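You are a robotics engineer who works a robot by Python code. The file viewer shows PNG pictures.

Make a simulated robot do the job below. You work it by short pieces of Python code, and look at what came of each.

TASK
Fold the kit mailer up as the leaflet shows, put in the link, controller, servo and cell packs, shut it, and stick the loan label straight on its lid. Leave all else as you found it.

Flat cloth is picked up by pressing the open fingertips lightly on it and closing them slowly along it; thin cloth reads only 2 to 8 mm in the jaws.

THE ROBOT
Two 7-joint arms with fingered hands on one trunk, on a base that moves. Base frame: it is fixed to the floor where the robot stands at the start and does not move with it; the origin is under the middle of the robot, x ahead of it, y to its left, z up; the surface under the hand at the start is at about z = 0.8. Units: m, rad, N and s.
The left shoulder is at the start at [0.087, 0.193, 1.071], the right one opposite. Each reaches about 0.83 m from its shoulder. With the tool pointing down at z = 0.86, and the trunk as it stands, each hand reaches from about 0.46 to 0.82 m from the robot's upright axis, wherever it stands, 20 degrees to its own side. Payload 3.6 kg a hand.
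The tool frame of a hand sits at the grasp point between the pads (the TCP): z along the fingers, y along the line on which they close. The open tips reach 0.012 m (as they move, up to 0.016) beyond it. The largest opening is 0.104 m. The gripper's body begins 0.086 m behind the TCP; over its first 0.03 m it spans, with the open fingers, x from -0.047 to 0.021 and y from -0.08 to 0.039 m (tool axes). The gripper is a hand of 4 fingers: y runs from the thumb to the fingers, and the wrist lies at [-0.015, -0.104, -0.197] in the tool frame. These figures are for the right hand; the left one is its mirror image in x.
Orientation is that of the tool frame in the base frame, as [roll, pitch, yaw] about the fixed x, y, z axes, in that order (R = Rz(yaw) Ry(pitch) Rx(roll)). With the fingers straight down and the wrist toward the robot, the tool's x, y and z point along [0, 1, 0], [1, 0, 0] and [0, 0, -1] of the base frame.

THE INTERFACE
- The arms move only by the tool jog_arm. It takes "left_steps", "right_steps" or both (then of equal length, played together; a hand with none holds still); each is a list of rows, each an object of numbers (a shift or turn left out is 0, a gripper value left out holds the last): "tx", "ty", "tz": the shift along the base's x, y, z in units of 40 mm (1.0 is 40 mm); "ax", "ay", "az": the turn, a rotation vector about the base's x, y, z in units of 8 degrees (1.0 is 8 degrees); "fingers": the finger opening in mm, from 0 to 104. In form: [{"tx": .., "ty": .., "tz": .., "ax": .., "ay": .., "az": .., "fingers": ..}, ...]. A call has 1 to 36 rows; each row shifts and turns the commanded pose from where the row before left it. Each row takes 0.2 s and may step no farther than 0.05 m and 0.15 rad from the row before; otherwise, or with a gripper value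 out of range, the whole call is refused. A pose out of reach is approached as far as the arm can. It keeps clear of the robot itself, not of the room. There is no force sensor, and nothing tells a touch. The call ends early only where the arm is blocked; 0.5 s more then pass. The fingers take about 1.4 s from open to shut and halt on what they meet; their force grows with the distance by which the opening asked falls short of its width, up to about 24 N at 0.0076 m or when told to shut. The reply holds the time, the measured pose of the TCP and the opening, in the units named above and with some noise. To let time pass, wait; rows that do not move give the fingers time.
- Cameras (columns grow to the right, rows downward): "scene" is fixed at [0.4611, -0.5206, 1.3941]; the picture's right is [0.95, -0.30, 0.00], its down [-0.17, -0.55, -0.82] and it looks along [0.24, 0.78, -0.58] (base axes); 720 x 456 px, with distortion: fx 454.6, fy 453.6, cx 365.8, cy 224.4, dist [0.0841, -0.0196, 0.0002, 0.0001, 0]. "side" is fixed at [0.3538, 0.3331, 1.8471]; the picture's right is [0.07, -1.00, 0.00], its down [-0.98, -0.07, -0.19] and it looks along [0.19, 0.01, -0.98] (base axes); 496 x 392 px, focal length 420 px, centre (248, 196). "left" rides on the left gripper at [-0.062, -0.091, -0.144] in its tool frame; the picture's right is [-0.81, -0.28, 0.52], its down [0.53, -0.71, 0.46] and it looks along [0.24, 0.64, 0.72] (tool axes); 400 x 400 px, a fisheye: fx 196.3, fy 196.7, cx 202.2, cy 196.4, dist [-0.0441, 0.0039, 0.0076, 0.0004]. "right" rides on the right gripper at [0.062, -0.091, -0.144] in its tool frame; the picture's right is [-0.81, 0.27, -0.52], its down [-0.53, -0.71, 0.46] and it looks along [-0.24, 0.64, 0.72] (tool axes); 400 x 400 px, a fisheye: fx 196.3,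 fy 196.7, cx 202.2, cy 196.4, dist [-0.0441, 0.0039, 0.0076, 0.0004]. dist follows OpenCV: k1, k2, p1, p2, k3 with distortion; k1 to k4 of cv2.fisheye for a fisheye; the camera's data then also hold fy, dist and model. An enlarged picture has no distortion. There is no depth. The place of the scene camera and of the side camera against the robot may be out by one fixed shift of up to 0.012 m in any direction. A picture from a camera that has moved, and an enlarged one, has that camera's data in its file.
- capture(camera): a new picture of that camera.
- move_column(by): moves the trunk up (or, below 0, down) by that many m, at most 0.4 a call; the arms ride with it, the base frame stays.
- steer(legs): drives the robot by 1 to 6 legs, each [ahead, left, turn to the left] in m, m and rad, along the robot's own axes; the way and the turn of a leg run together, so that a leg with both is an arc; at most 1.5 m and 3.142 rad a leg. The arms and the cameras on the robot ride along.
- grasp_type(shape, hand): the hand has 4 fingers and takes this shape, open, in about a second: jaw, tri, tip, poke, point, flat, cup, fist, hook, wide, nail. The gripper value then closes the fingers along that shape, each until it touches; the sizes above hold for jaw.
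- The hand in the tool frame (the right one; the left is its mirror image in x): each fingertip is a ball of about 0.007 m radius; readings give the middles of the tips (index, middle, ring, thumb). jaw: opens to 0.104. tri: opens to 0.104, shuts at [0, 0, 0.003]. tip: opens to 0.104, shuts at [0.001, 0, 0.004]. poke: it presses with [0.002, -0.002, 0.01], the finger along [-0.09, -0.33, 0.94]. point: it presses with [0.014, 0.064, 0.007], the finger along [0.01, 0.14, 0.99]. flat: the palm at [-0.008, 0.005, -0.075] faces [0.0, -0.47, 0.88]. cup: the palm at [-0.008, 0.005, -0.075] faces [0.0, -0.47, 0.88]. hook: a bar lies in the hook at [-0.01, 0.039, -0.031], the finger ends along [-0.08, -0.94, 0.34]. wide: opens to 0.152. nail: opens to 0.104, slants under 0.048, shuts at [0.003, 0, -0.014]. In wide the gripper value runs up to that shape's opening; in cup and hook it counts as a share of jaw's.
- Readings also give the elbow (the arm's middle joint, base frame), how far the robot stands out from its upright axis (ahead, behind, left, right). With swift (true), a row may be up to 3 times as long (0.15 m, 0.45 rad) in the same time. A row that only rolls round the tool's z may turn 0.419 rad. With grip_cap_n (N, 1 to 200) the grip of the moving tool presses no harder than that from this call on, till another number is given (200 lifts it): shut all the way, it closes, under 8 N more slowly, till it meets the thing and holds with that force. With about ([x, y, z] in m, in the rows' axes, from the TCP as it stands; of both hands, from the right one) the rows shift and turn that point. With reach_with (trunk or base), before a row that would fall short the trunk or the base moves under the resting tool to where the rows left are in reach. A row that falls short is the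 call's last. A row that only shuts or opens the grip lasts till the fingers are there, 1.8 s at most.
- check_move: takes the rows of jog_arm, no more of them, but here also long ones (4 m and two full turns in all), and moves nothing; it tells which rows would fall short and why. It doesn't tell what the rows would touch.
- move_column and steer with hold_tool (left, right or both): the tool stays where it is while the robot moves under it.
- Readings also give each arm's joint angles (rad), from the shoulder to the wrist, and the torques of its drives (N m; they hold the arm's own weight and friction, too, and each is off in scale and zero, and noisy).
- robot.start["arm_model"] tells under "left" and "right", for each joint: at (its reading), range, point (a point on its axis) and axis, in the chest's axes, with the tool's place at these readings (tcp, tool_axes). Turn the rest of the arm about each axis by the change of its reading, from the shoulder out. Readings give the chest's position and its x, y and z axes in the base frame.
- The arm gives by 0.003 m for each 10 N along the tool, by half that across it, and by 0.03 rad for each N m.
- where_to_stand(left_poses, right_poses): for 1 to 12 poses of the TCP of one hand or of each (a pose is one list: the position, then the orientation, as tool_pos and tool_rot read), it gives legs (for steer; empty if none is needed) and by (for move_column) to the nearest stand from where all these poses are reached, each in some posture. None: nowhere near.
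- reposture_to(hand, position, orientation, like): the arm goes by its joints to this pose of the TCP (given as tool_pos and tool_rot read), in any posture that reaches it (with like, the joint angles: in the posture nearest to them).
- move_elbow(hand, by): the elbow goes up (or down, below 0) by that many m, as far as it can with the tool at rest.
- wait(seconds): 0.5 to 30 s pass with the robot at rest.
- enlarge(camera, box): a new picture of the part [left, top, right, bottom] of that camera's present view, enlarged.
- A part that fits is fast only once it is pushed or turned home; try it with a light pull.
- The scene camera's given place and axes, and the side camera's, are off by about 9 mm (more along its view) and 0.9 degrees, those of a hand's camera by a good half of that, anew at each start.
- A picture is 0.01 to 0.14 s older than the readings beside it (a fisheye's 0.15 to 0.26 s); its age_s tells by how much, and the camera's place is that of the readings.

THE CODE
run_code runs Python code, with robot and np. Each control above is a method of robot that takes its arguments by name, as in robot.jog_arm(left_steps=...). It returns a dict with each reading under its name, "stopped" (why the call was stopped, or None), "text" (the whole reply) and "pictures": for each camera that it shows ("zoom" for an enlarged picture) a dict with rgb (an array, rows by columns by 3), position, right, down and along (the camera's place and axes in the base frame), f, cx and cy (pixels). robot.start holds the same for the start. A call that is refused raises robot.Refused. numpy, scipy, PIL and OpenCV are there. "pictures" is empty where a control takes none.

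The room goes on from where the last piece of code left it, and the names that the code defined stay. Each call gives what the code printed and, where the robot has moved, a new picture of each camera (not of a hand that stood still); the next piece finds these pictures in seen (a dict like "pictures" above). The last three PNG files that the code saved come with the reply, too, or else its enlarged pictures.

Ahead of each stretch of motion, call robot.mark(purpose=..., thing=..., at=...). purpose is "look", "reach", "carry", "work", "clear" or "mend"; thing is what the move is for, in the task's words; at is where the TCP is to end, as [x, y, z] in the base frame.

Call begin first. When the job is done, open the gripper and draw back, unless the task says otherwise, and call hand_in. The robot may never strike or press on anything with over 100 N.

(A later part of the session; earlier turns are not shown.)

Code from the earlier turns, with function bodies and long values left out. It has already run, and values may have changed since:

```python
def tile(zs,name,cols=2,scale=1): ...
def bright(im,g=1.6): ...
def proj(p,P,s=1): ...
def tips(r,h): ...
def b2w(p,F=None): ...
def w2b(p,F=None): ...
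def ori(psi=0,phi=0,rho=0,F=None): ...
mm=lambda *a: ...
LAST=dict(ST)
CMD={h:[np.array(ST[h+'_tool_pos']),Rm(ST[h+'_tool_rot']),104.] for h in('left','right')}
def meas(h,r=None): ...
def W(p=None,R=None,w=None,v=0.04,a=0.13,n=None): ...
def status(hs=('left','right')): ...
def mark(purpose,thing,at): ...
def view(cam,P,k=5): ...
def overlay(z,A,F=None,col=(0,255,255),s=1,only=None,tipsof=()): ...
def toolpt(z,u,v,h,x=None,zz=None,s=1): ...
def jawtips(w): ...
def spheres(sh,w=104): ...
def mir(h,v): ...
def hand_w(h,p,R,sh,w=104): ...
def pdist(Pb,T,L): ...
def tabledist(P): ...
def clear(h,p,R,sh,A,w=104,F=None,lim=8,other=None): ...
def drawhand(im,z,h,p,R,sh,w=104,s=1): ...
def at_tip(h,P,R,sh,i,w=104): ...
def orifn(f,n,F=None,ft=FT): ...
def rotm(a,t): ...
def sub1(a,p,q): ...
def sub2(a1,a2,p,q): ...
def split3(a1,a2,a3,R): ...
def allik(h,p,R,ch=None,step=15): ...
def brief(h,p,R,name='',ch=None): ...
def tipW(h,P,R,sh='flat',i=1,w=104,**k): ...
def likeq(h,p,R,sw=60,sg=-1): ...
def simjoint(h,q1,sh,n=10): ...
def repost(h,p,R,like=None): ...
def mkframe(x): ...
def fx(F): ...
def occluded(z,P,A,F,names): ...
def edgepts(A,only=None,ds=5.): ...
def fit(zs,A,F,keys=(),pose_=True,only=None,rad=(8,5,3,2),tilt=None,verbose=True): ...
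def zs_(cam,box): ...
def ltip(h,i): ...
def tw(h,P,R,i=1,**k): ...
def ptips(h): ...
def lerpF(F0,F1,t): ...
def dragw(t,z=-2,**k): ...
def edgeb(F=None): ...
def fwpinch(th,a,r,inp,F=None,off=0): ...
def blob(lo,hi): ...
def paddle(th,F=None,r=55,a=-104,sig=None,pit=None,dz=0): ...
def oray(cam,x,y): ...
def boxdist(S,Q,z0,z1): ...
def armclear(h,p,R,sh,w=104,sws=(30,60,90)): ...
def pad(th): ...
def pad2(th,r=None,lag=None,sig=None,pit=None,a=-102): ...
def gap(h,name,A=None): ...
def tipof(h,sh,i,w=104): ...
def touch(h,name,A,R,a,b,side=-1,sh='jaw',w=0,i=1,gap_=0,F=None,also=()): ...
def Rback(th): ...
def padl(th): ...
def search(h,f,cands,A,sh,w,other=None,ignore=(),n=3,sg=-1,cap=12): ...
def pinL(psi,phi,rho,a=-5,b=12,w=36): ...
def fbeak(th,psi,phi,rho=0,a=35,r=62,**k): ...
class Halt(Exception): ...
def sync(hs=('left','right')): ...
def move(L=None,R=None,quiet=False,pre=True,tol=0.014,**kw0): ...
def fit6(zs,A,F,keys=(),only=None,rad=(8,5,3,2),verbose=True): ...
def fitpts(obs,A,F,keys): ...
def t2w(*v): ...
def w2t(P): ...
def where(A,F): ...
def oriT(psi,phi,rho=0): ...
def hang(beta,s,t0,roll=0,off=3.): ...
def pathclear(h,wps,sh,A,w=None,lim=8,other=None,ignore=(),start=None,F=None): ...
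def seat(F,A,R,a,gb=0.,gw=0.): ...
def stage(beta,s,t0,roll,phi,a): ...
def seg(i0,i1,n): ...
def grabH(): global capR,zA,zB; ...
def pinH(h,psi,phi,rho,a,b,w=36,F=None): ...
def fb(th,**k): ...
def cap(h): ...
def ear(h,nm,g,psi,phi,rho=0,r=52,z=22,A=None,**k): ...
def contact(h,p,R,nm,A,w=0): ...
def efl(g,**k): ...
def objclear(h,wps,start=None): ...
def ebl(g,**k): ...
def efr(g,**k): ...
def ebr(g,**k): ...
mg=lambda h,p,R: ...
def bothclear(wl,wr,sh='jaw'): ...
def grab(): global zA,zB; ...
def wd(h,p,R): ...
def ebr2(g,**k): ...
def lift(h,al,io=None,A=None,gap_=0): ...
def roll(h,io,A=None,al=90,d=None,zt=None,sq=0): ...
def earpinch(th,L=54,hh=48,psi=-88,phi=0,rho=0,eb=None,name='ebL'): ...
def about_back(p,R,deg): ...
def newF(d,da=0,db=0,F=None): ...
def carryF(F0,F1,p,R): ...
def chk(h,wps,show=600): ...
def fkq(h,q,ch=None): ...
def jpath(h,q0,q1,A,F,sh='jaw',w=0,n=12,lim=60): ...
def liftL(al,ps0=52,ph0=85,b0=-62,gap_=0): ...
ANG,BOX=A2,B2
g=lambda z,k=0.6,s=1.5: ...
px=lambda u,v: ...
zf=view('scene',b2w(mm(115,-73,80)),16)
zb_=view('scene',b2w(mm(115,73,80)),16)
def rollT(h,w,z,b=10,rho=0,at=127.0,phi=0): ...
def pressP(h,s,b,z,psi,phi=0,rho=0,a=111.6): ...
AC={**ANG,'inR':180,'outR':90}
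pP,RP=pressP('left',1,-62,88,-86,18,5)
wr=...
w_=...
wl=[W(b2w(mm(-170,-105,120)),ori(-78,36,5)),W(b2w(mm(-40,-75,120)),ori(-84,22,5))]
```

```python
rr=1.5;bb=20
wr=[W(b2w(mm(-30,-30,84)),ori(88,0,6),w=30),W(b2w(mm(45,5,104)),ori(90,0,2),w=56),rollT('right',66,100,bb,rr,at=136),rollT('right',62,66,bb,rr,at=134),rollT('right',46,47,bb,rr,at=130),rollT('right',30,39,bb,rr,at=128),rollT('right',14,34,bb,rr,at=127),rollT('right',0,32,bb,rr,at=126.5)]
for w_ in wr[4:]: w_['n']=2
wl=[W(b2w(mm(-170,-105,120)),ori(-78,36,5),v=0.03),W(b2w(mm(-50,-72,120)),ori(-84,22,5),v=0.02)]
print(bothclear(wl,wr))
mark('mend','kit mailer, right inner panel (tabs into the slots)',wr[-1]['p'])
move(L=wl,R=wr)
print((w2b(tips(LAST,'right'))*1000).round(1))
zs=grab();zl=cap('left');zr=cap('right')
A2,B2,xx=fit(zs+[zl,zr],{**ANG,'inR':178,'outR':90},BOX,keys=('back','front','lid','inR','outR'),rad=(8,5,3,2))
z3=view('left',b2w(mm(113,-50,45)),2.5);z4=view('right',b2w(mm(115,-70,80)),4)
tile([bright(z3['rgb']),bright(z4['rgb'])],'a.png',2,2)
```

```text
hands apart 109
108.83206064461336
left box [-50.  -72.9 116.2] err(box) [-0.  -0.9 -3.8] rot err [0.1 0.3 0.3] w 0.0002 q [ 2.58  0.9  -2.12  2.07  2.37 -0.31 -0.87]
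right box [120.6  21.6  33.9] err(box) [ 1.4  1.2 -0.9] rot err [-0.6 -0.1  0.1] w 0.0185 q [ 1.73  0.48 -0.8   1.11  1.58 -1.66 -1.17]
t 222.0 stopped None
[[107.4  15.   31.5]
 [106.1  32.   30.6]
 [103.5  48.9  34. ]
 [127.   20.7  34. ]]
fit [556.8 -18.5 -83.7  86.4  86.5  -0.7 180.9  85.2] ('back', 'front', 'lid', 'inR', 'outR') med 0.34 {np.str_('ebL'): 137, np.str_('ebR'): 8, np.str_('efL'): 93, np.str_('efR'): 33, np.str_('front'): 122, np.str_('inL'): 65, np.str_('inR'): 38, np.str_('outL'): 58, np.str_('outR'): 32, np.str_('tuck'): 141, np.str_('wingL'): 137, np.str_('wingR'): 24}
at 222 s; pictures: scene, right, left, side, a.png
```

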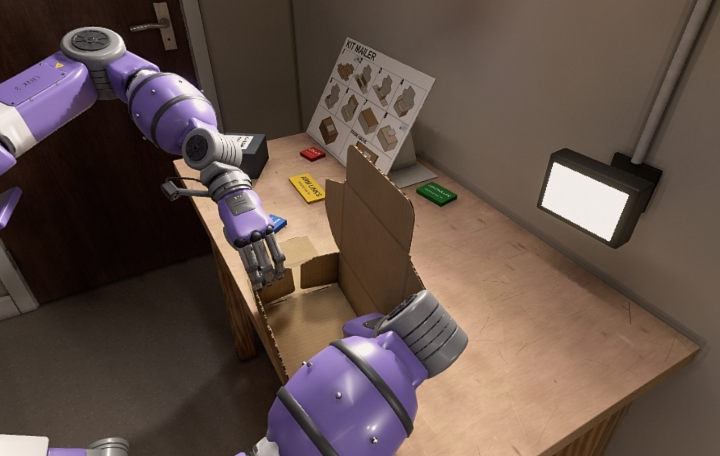

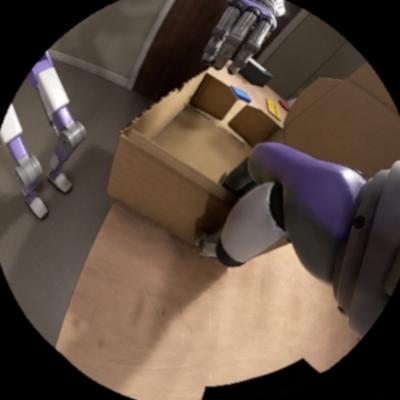

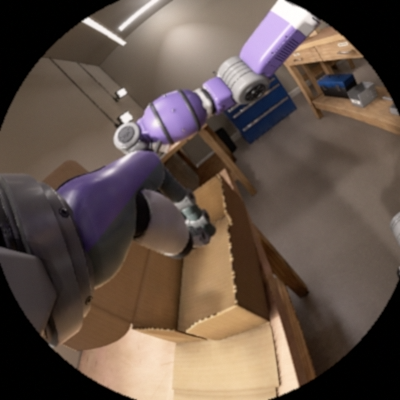

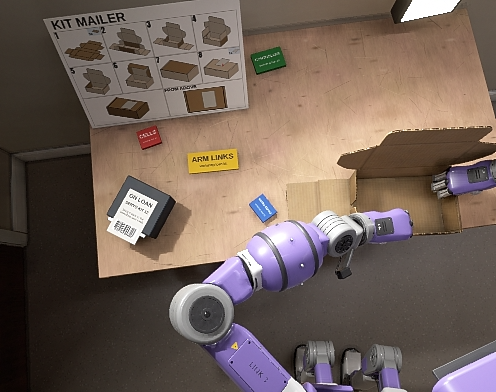

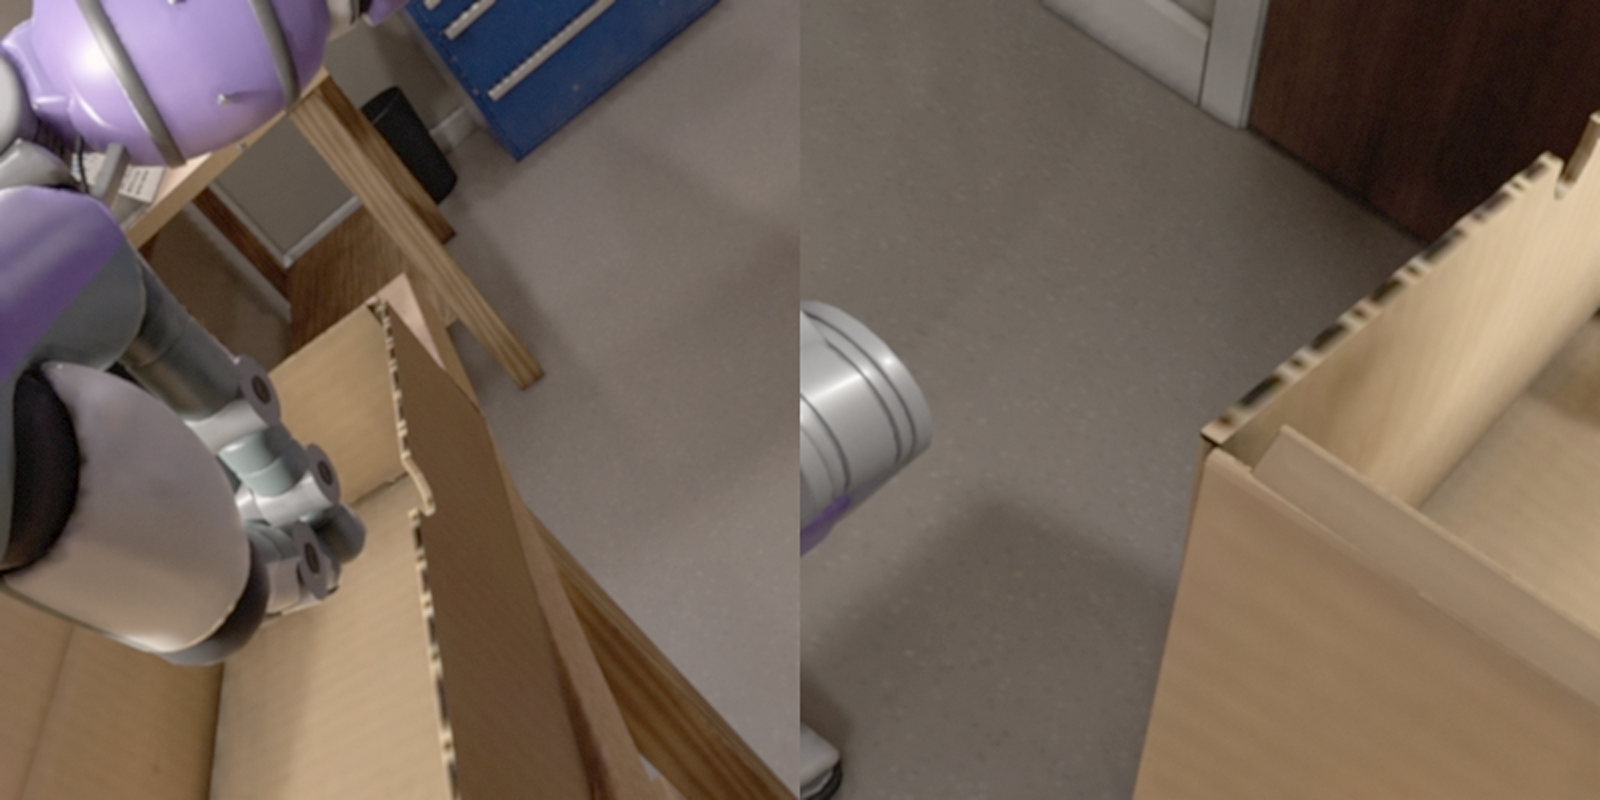

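```python
def spinetilt(z,uv0,uv1,s=1,b=-73.5):
    o=np.array(uv1,float)-uv0;print('obs',round(np.degrees(np.arctan2(o[0],-o[1])),1),np.linalg.norm(o).round(1))
    for t in (-10,0,10,20,30,40):
        P0=np.array([s*119.,b,81.]);P1=P0+6.4*np.array([-s*np.cos(np.radians(t)),0,np.sin(np.radians(t))]);d=proj(z,b2w(P1/1000))[0]-proj(z,b2w(P0/1000))[0]
        print('  ',t,round(np.degrees(np.arctan2(d[0],-d[1])),1),np.linalg.norm(d).round(1),end=';')
    print()
BOX=B2;ANG={**A2,'inR':180,'outR':89}
spinetilt(z4,np.array([1252-800,470])/2,np.array([1282-800,428])/2)
z5=view('left',b2w(mm(111,-42,3)),8);z6=view('side',b2w(mm(111,-50,40)),9);z7=view('right',b2w(mm(115,-70,80)),8)
tile([g(z5),overlay({**z6,'rgb':g(z6,s=1)},ANG,BOX,s=1.5,only=('inR','outR')),overlay({**z7,'rgb':g(z7,s=1)},ANG,BOX,s=1.5,only=('inR','outR'))],'a.png',3,0.88)
t=chk('left',[W(b2w(mm(60,-60,110)),RP),W(pressP('left',1,-62,100,-86,18,5)[0]),W(pressP('left',1,-62,78,-86,18,5)[0])],300)
```

```text
obs 35.5 25.8
   -10 53.6 17.5;   0 47.5 20.7;   10 42.8 23.6;   20 39.1 25.9;   30 35.8 27.5;   40 32.7 28.4;
every row is in reach
left
at 222 s; pictures: scene, side, a.png
```

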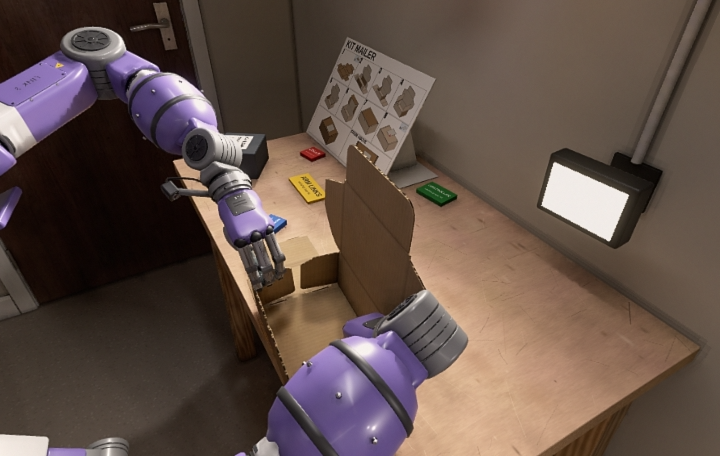

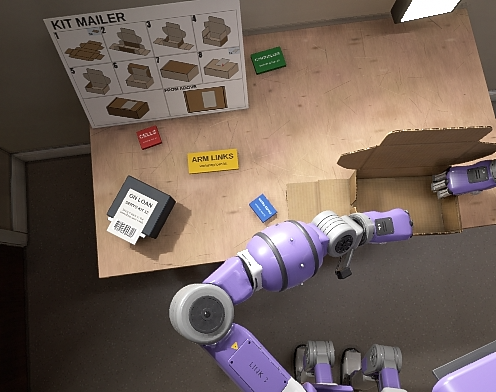

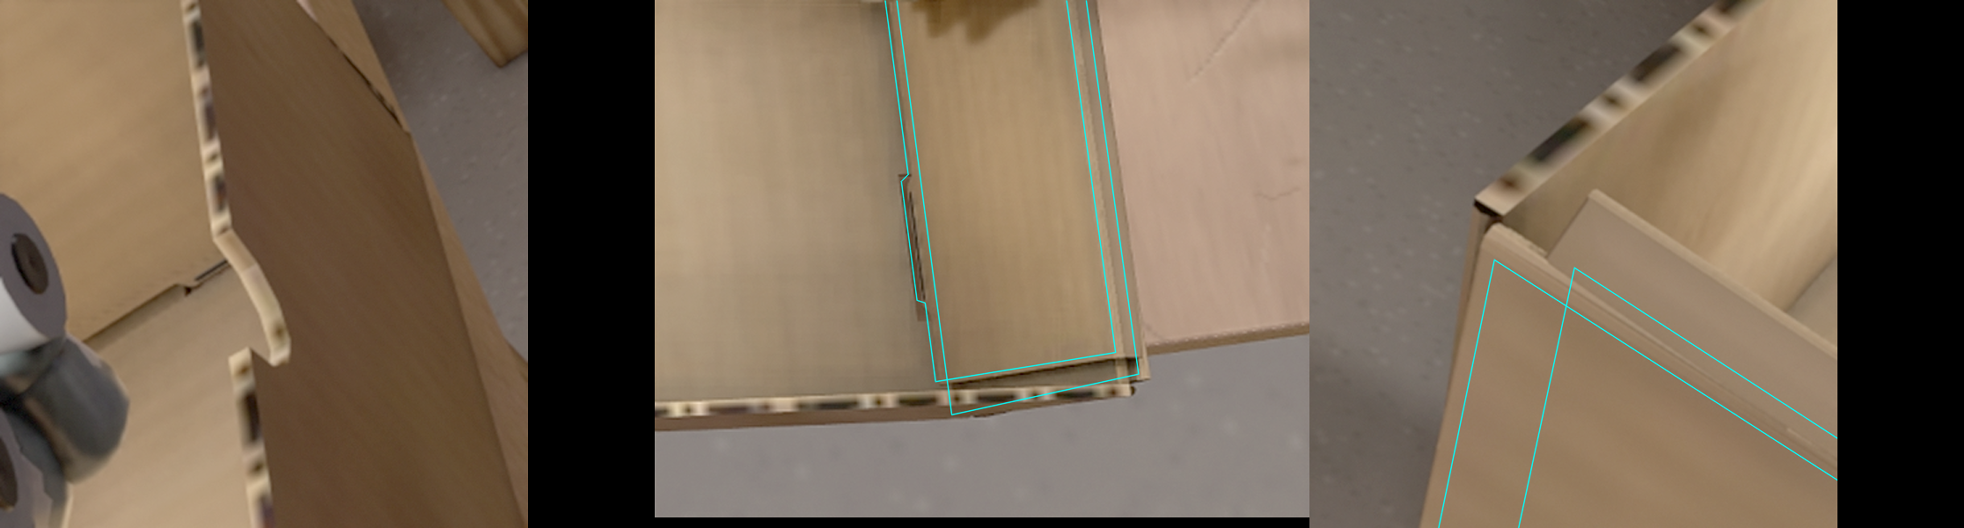

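```python
pH,RP=pressP('left',1,-61,101,-86,18,4,a=112)
wl=[W(b2w(mm(60,-60,112)),RP),W(pH+[0,0,0.004]),W(pH)]
oth=('right',*meas('right'),'jaw',14)
pathclear('left',wl,'jaw',ANG,lim=15,other=oth)
mark('reach','kit mailer, right spine',pH)
move(L=wl);print((w2b(tips(LAST,'left'))*1000).round(1))
z7=view('right',b2w(mm(115,-60,84)),5);z5=view('left',b2w(mm(112,-60,84)),4)
tile([g(z7,s=2),g(z5,s=2)],'a.png',2)
```

```text
left worst {'hand': (20.3, (12, 20), 5), 'outR': (14.3, (0,), 5), 'inR': (13.0, (0,), 5)}
left box [102.6 -57.6 101.7] err(box) [-1.1 -1.4 -0.5] rot err [-0.1  0.5 -0.2] w 0.0002 q [ 2.54  0.34 -2.09  1.74  2.29 -0.22 -0.55]
t 223.6 stopped None
[[108.  -63.3  97.8]
 [105.8 -47.5 100.9]
 [105.  -28.8 104.8]
 [101.9 -56.7 100.4]]
at 224 s; pictures: scene, right, left, side, a.png
```

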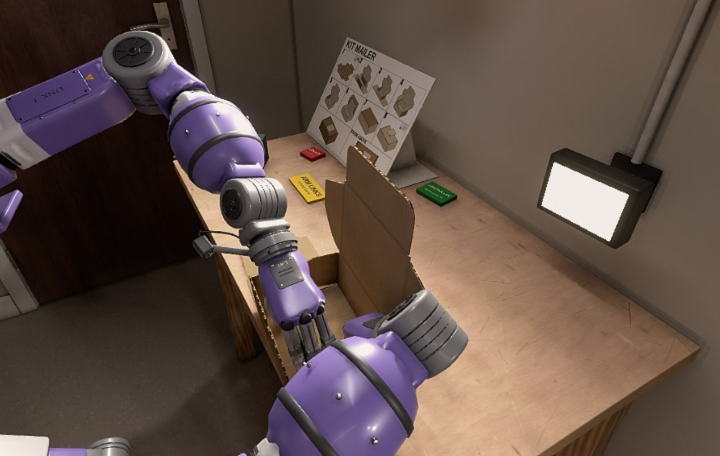

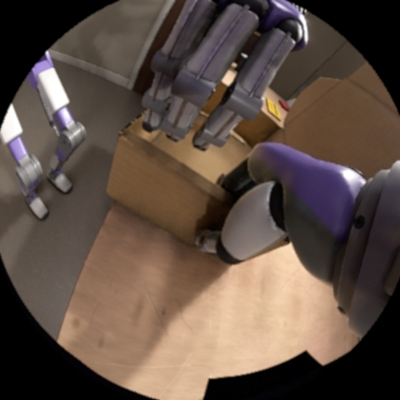

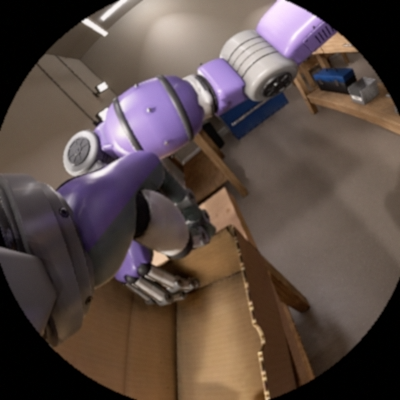

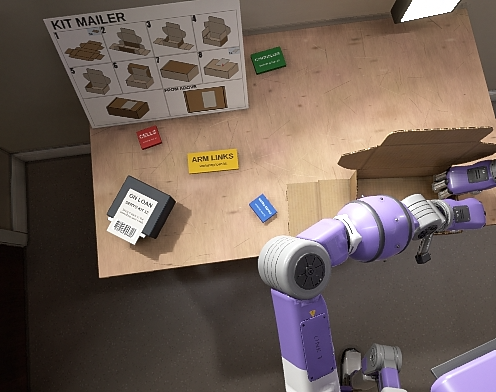

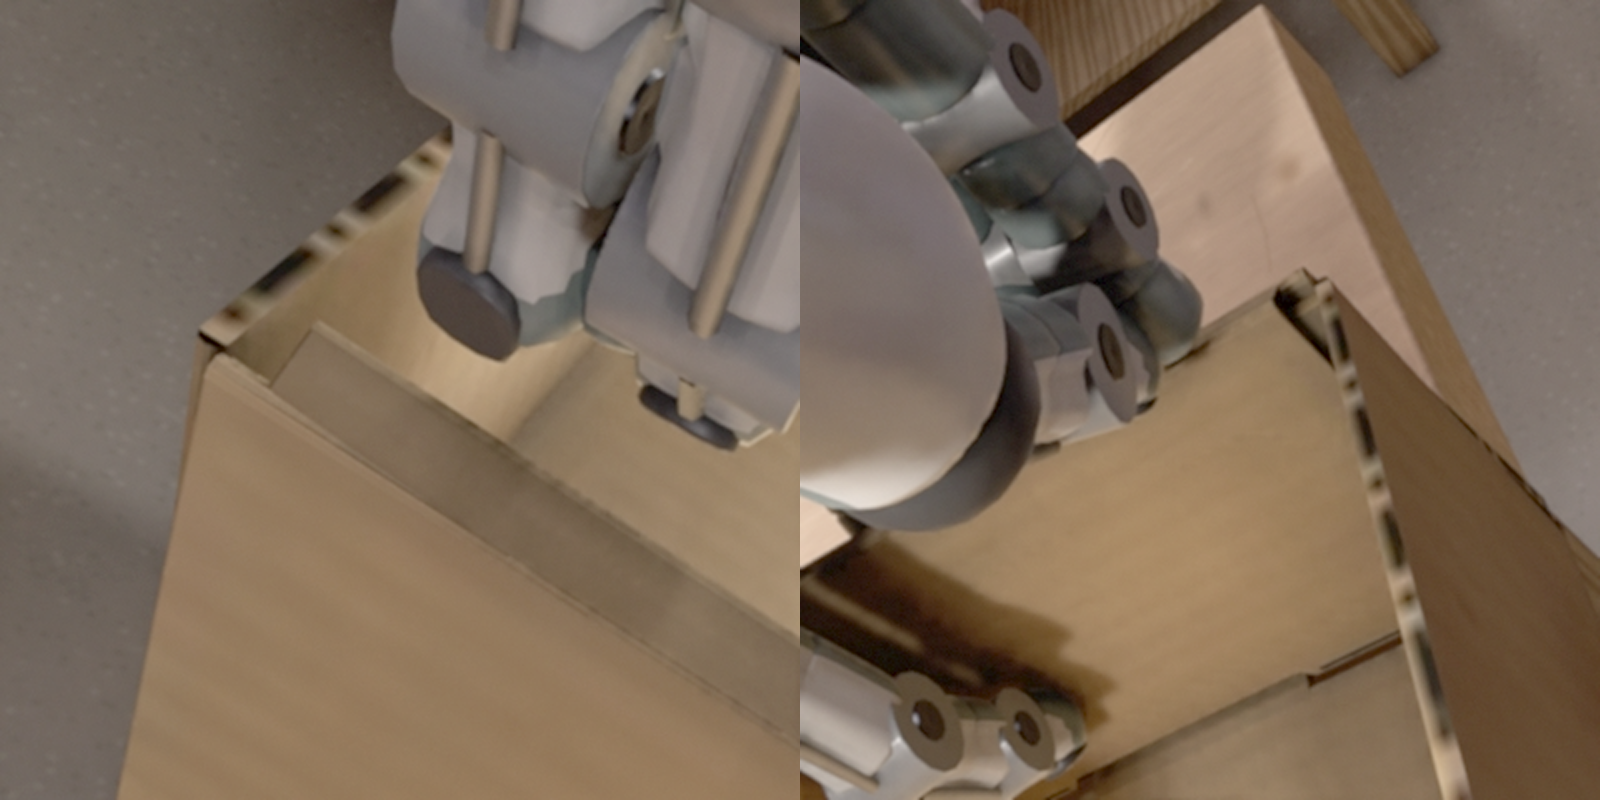

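```python
p0=CMD['left'][0]+BOX[1]@mm(4.8,1,-4);p1=p0+[0,0,-0.013]
mark('work','kit mailer, press right tabs into the slots',p1)
tq0=np.array(LAST['left_joint torques'])
move(L=[W(p0,n=1),W(p1,v=0.005)]);print((w2b(tips(LAST,'left'))*1000).round(1));status(('right',));print((w2b(tips(LAST,'right'))*1000).round(1))
z7=view('right',b2w(mm(115,-60,84)),5);z5=view('left',b2w(mm(112,-50,50)),4)
tile([g(z7,s=2),g(z5,s=2)],'a.png',2)
```

```text
left box [109.1 -56.9  91.2] err(box) [ 0.6 -1.7  6. ] rot err [-0.  -0.2  0. ] w 0.0002 q [ 2.52  0.32 -2.09  1.72  2.27 -0.19 -0.54]
t 224.9 stopped None
[[112.5 -63.   87.8]
 [111.9 -44.9  90.8]
 [107.2 -29.6  93.1]
 [112.7 -56.3  93.5]]
right box [119.4  20.1  34.3] err(box) [ 1.5  0.7 -0.5] rot err [-0.4 -0.3  0.2] w 0.0101 q [ 1.73  0.49 -0.8   1.12  1.58 -1.66 -1.16]
t 224.9 stopped None
[[107.9  11.6  32.1]
 [107.6  30.3  31.4]
 [107.1  48.8  34.8]
 [126.5  18.9  33.9]]
at 225 s; pictures: scene, left, side, a.png
```

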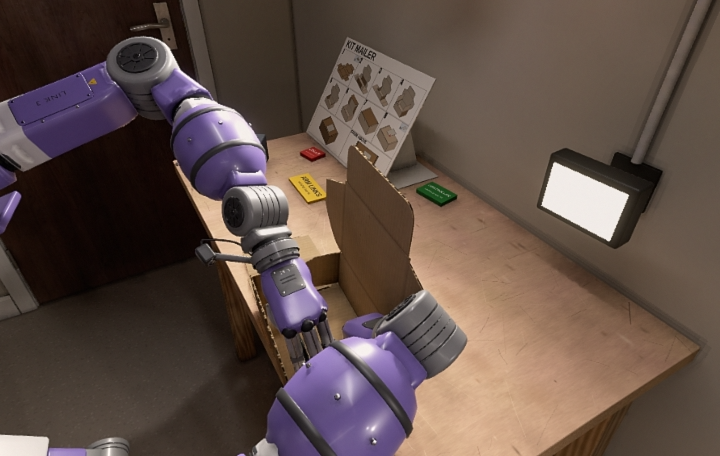

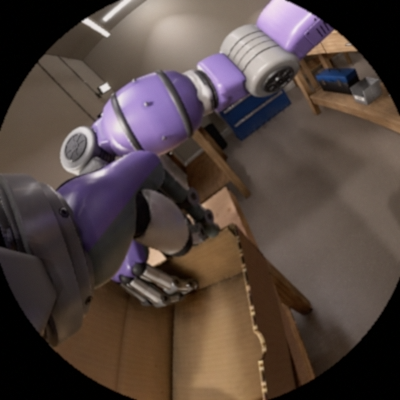

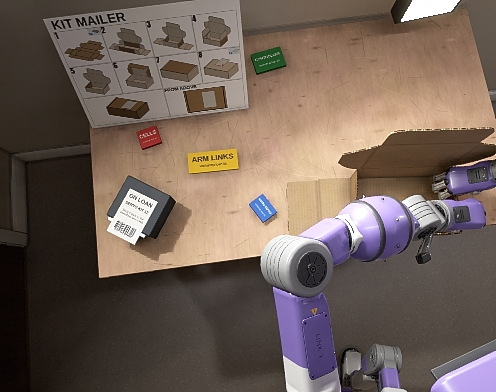

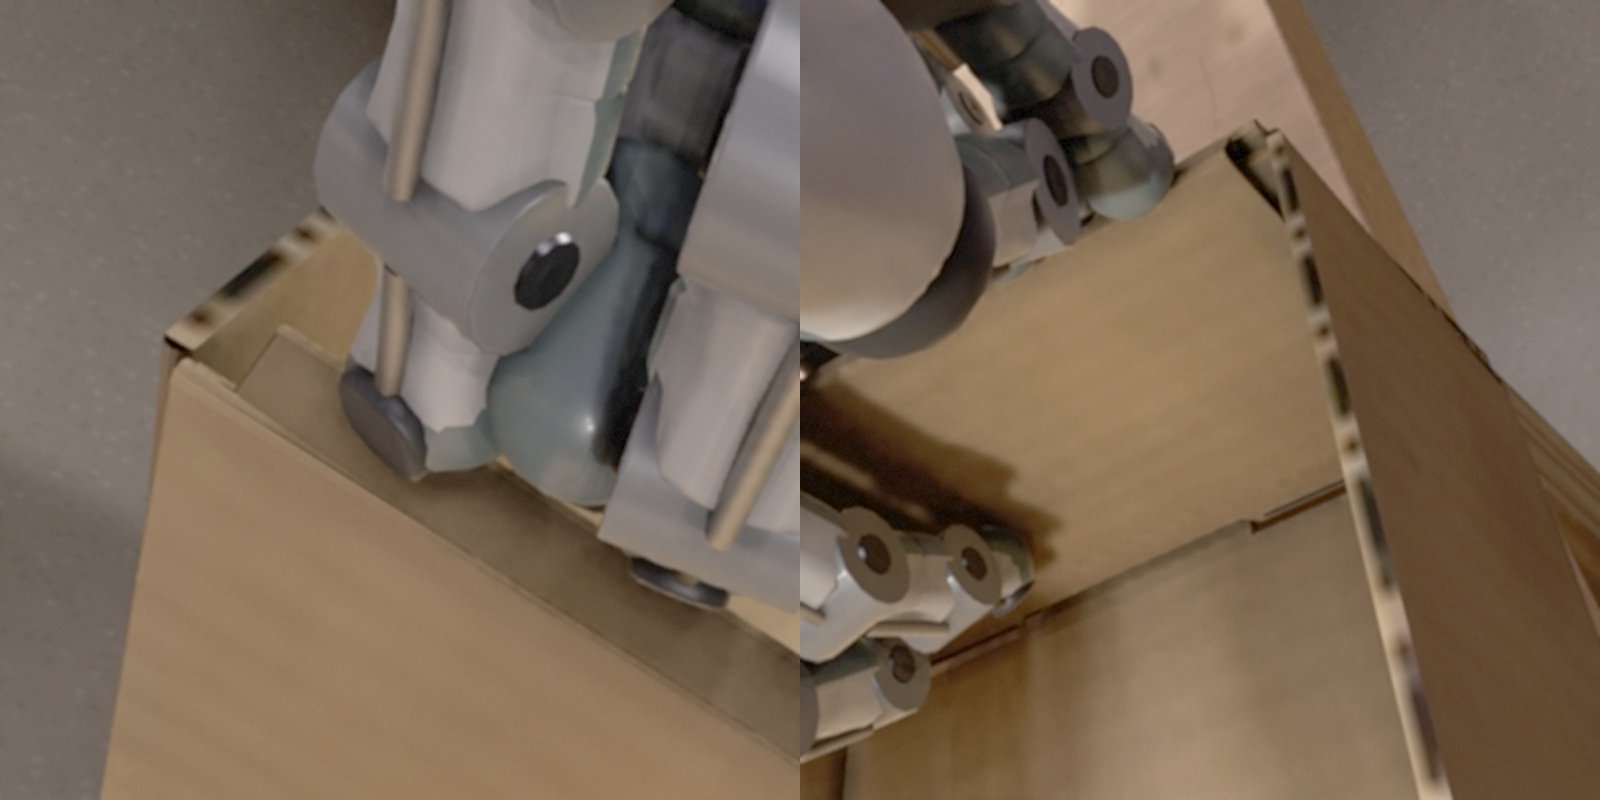

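```python
def lookR():
    return view('right',b2w(mm(116,-70,82)),10),view('left',b2w(mm(112,-35,5)),10)
a0,b0_=lookR()
p2=CMD['left'][0]+BOX[1]@mm(-0.8,0,-5)
move(L=[W(p2,v=0.0025)]);print((w2b(tips(LAST,'left'))*1000).round(1));status(('right',));print((w2b(tips(LAST,'right'))*1000).round(1))
a1,b1_=lookR()
tile([g(a0,s=2),g(a1,s=2),g(b0_,s=2),g(b1_,s=2)],'a.png',2)
```

```text
left box [109.3 -56.3  93.6] err(box) [ 1.6 -1.1 13.4] rot err [ 0.2 -0.5  0.1] w 0.0002 q [ 2.51  0.33 -2.08  1.72  2.27 -0.19 -0.55]
t 225.9 stopped None
[[113.6 -62.1  89.8]
 [112.1 -44.3  93.2]
 [107.3 -29.   95.6]
 [111.5 -55.7  95.8]]
right box [119.2  20.   34.1] err(box) [ 1.4  0.6 -0.7] rot err [-0.4 -0.3  0.1] w 0.0101 q [ 1.73  0.48 -0.8   1.12  1.58 -1.66 -1.16]
t 225.9 stopped None
[[107.7  11.5  31.9]
 [108.3  30.9  30.5]
 [107.5  47.1  34.3]
 [126.3  18.8  33.7]]
at 226 s; pictures: scene, side, a.png
```

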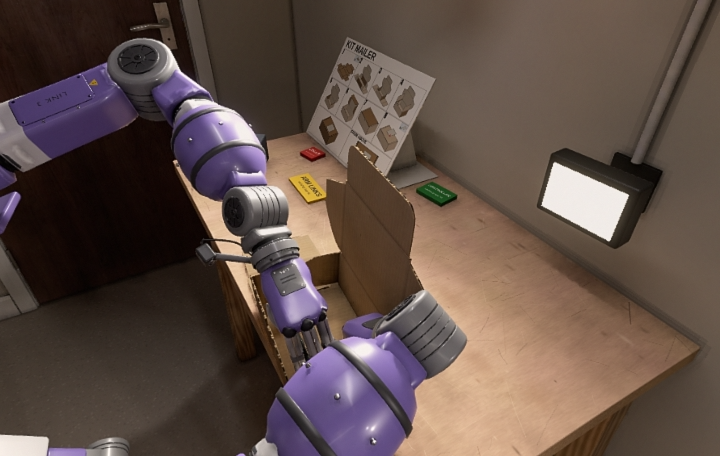

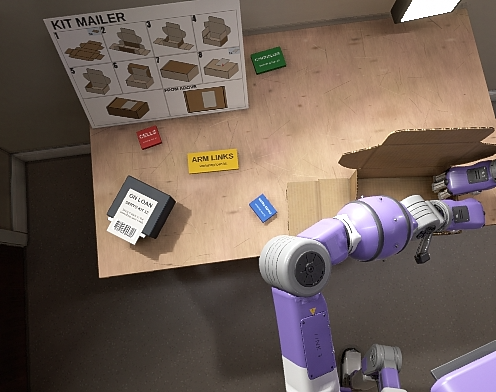

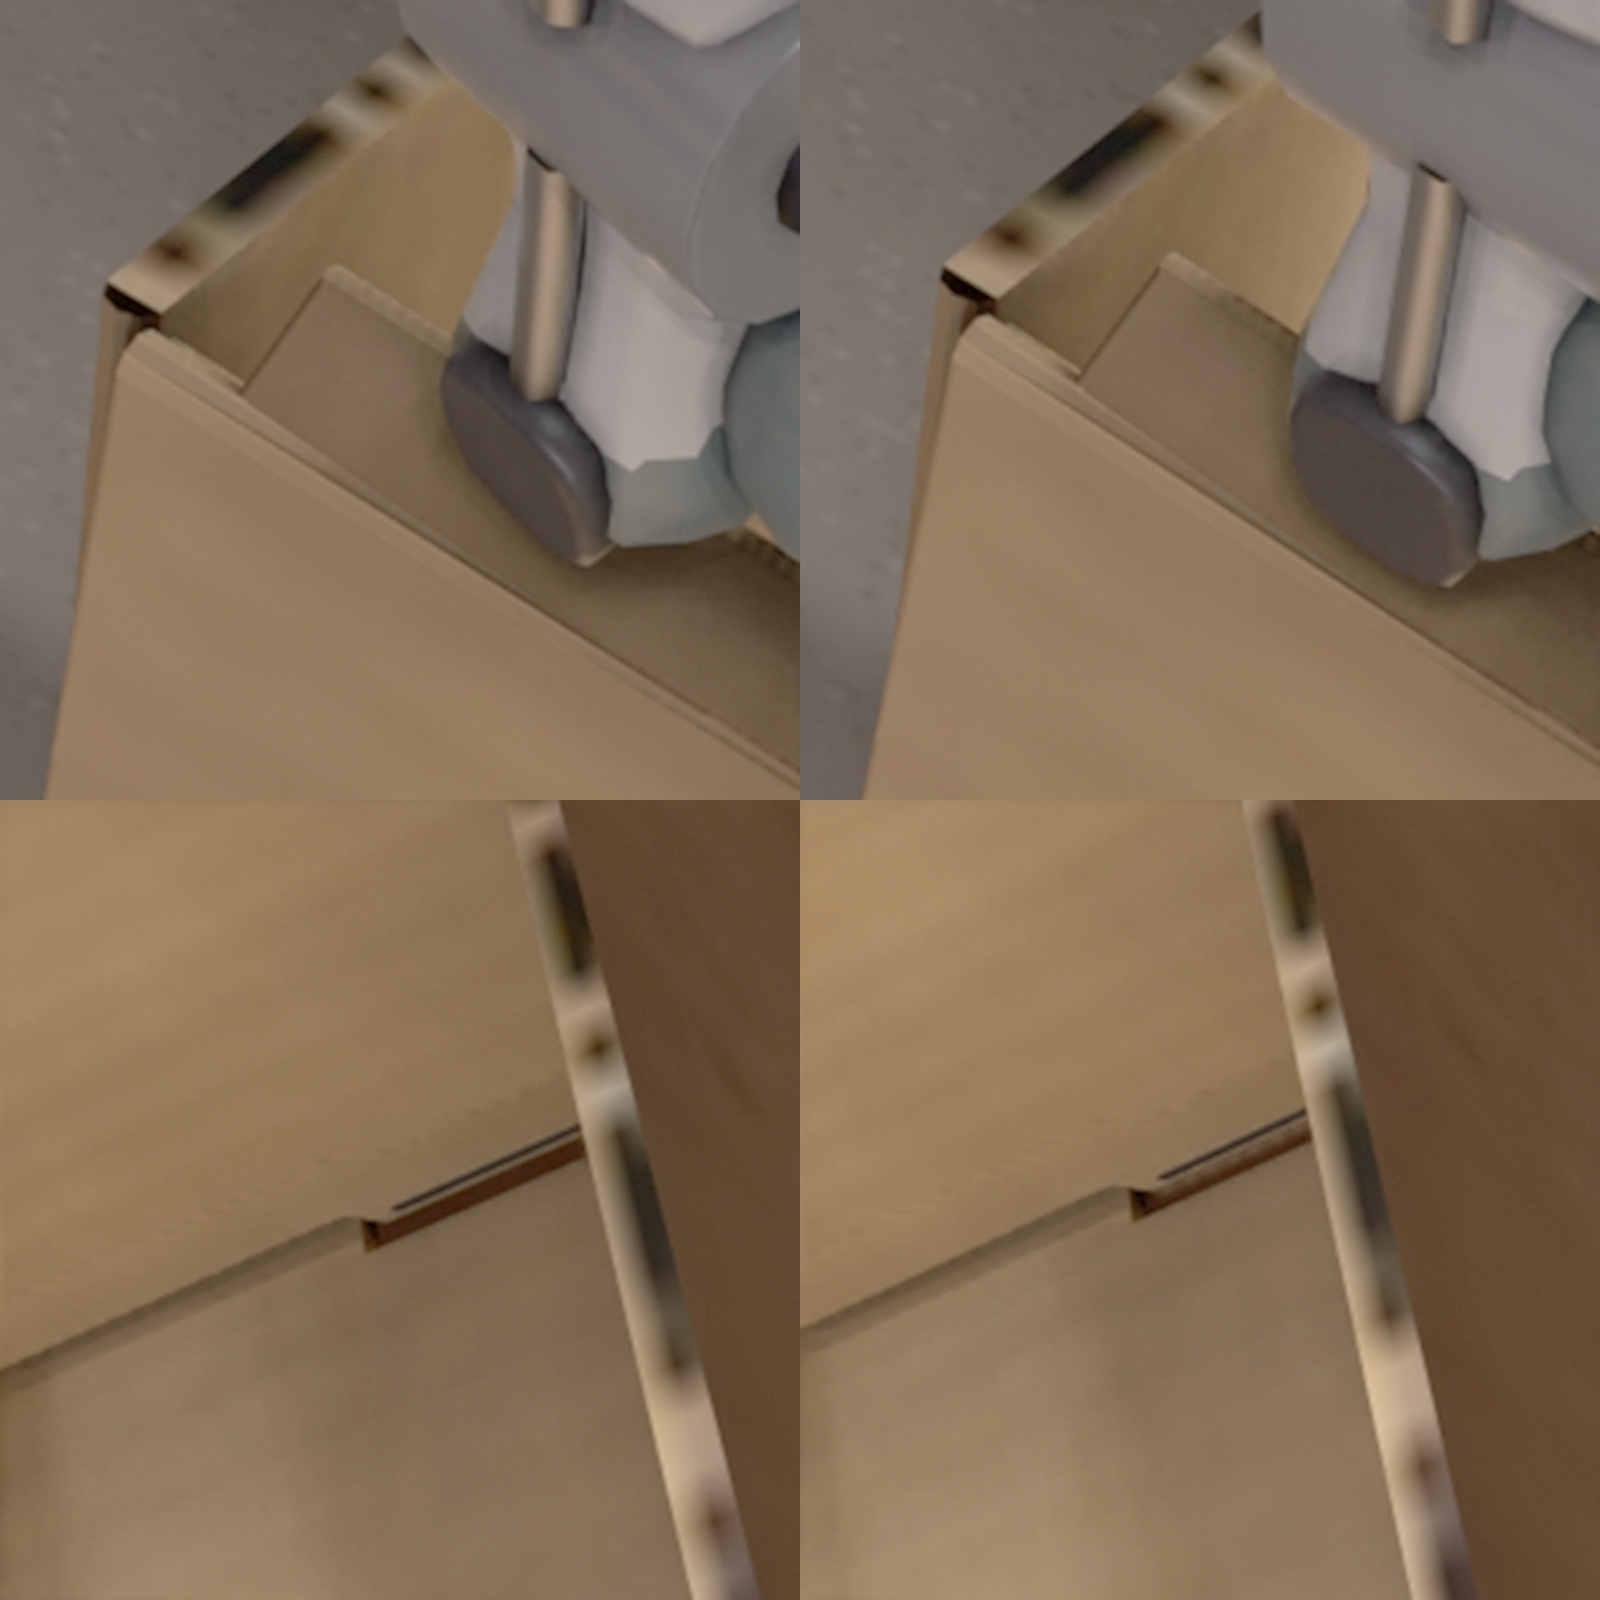

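```python
p3=CMD['left'][0]+[0,0,0.003]
move(L=[W(p3,n=2)],R=[W(w=9,n=1),W(n=2)],tol=0.02);print((w2b(tips(LAST,'left'))*1000).round(1));print((w2b(tips(LAST,'right'))*1000).round(1))
a2,b2_=lookR()
tile([g(a1,s=2),g(a2,s=2),g(b1_,s=2),g(b2_,s=2)],'a.png',2)
```

```text
left box [108.8 -56.5  93.2] err(box) [ 1.  -1.4 10. ] rot err [ 0.2 -0.4  0.1] w 0.0002 q [ 2.51  0.33 -2.08  1.72  2.26 -0.19 -0.54]
right box [117.9  19.7  34.7] err(box) [ 0.1  0.3 -0.1] rot err [-0.6 -0.2  0.3] w 0.0102 q [ 1.73  0.48 -0.8   1.12  1.59 -1.66 -1.16]
t 227.0 stopped None
[[114.7 -63.   89.7]
 [111.6 -44.5  92.8]
 [106.8 -29.3  95.2]
 [111.  -55.9  95.4]]
[[106.8  13.1  31.6]
 [106.3  30.2  30.7]
 [105.7  47.4  34.1]
 [128.   19.2  32.5]]
at 227 s; pictures: scene, side, a.png
```

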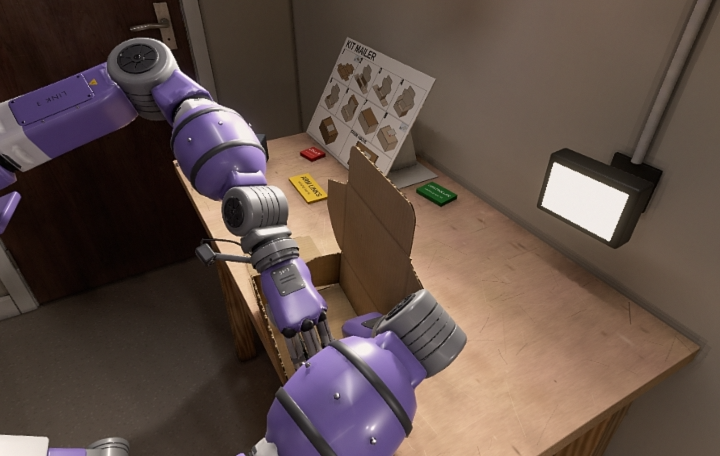

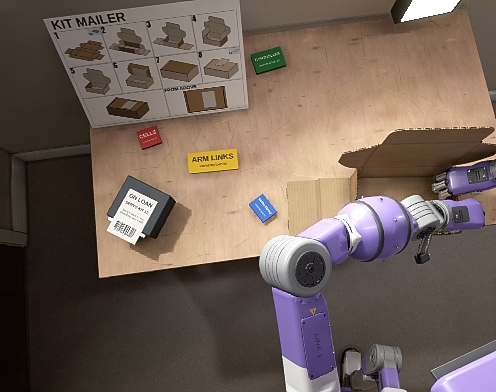

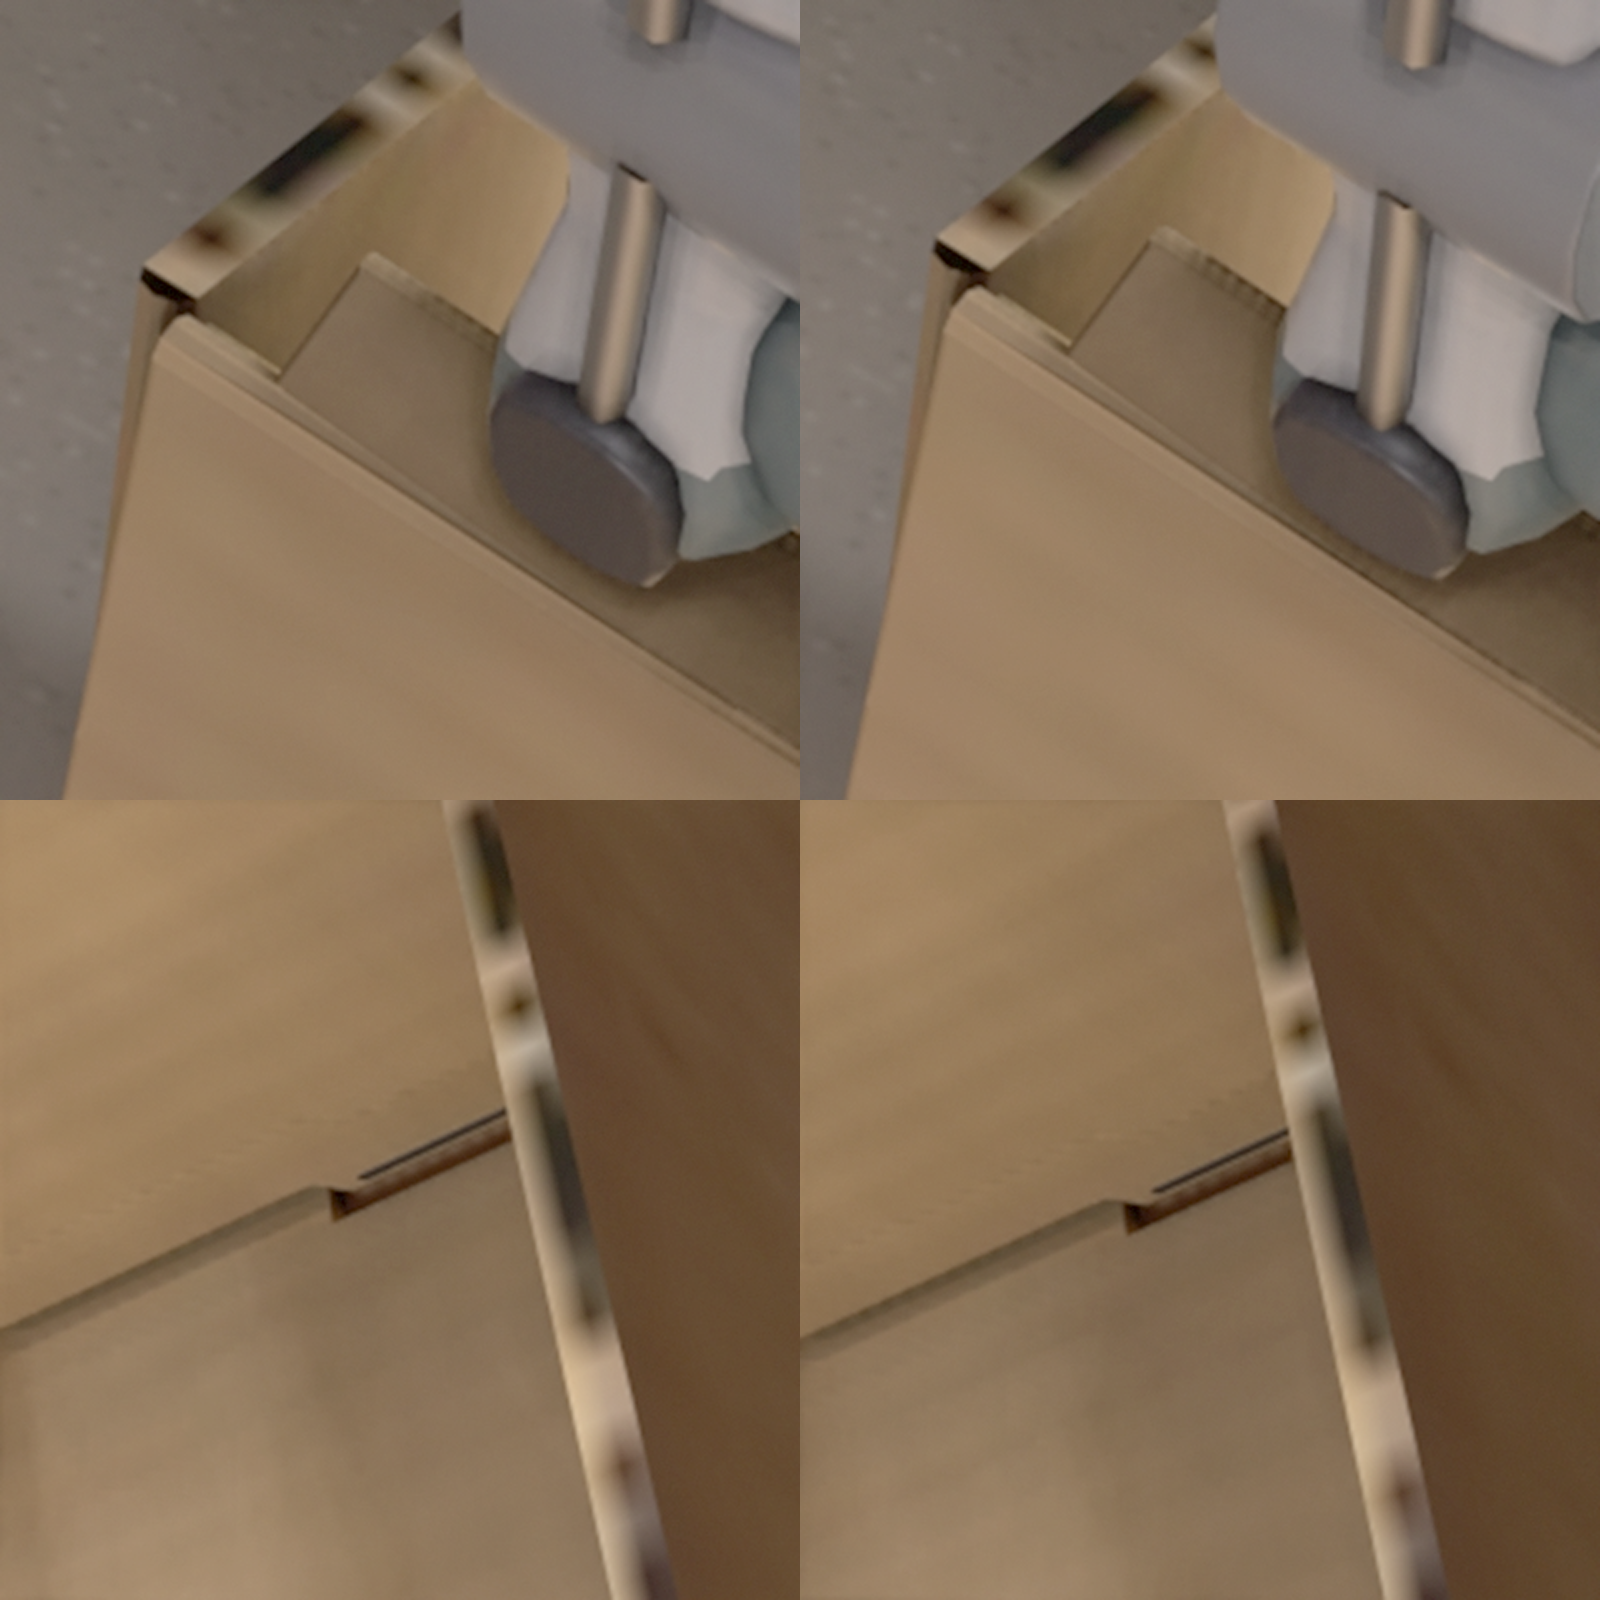

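```python
z8=view('left',b2w(mm(114,-73,79)),14);z9=view('left',b2w(mm(112,20,5)),8);z10=view('side',b2w(mm(113,73,60)),10);z11=view('scene',b2w(mm(115,73,80)),16)
tile([g(z8,0.5,2),g(z9,0.5,2),g(z10,0.5,1.6),g(z11,0.5,1.1)],'a.png',2)
```

```text
at 227 s; pictures: a.png
```

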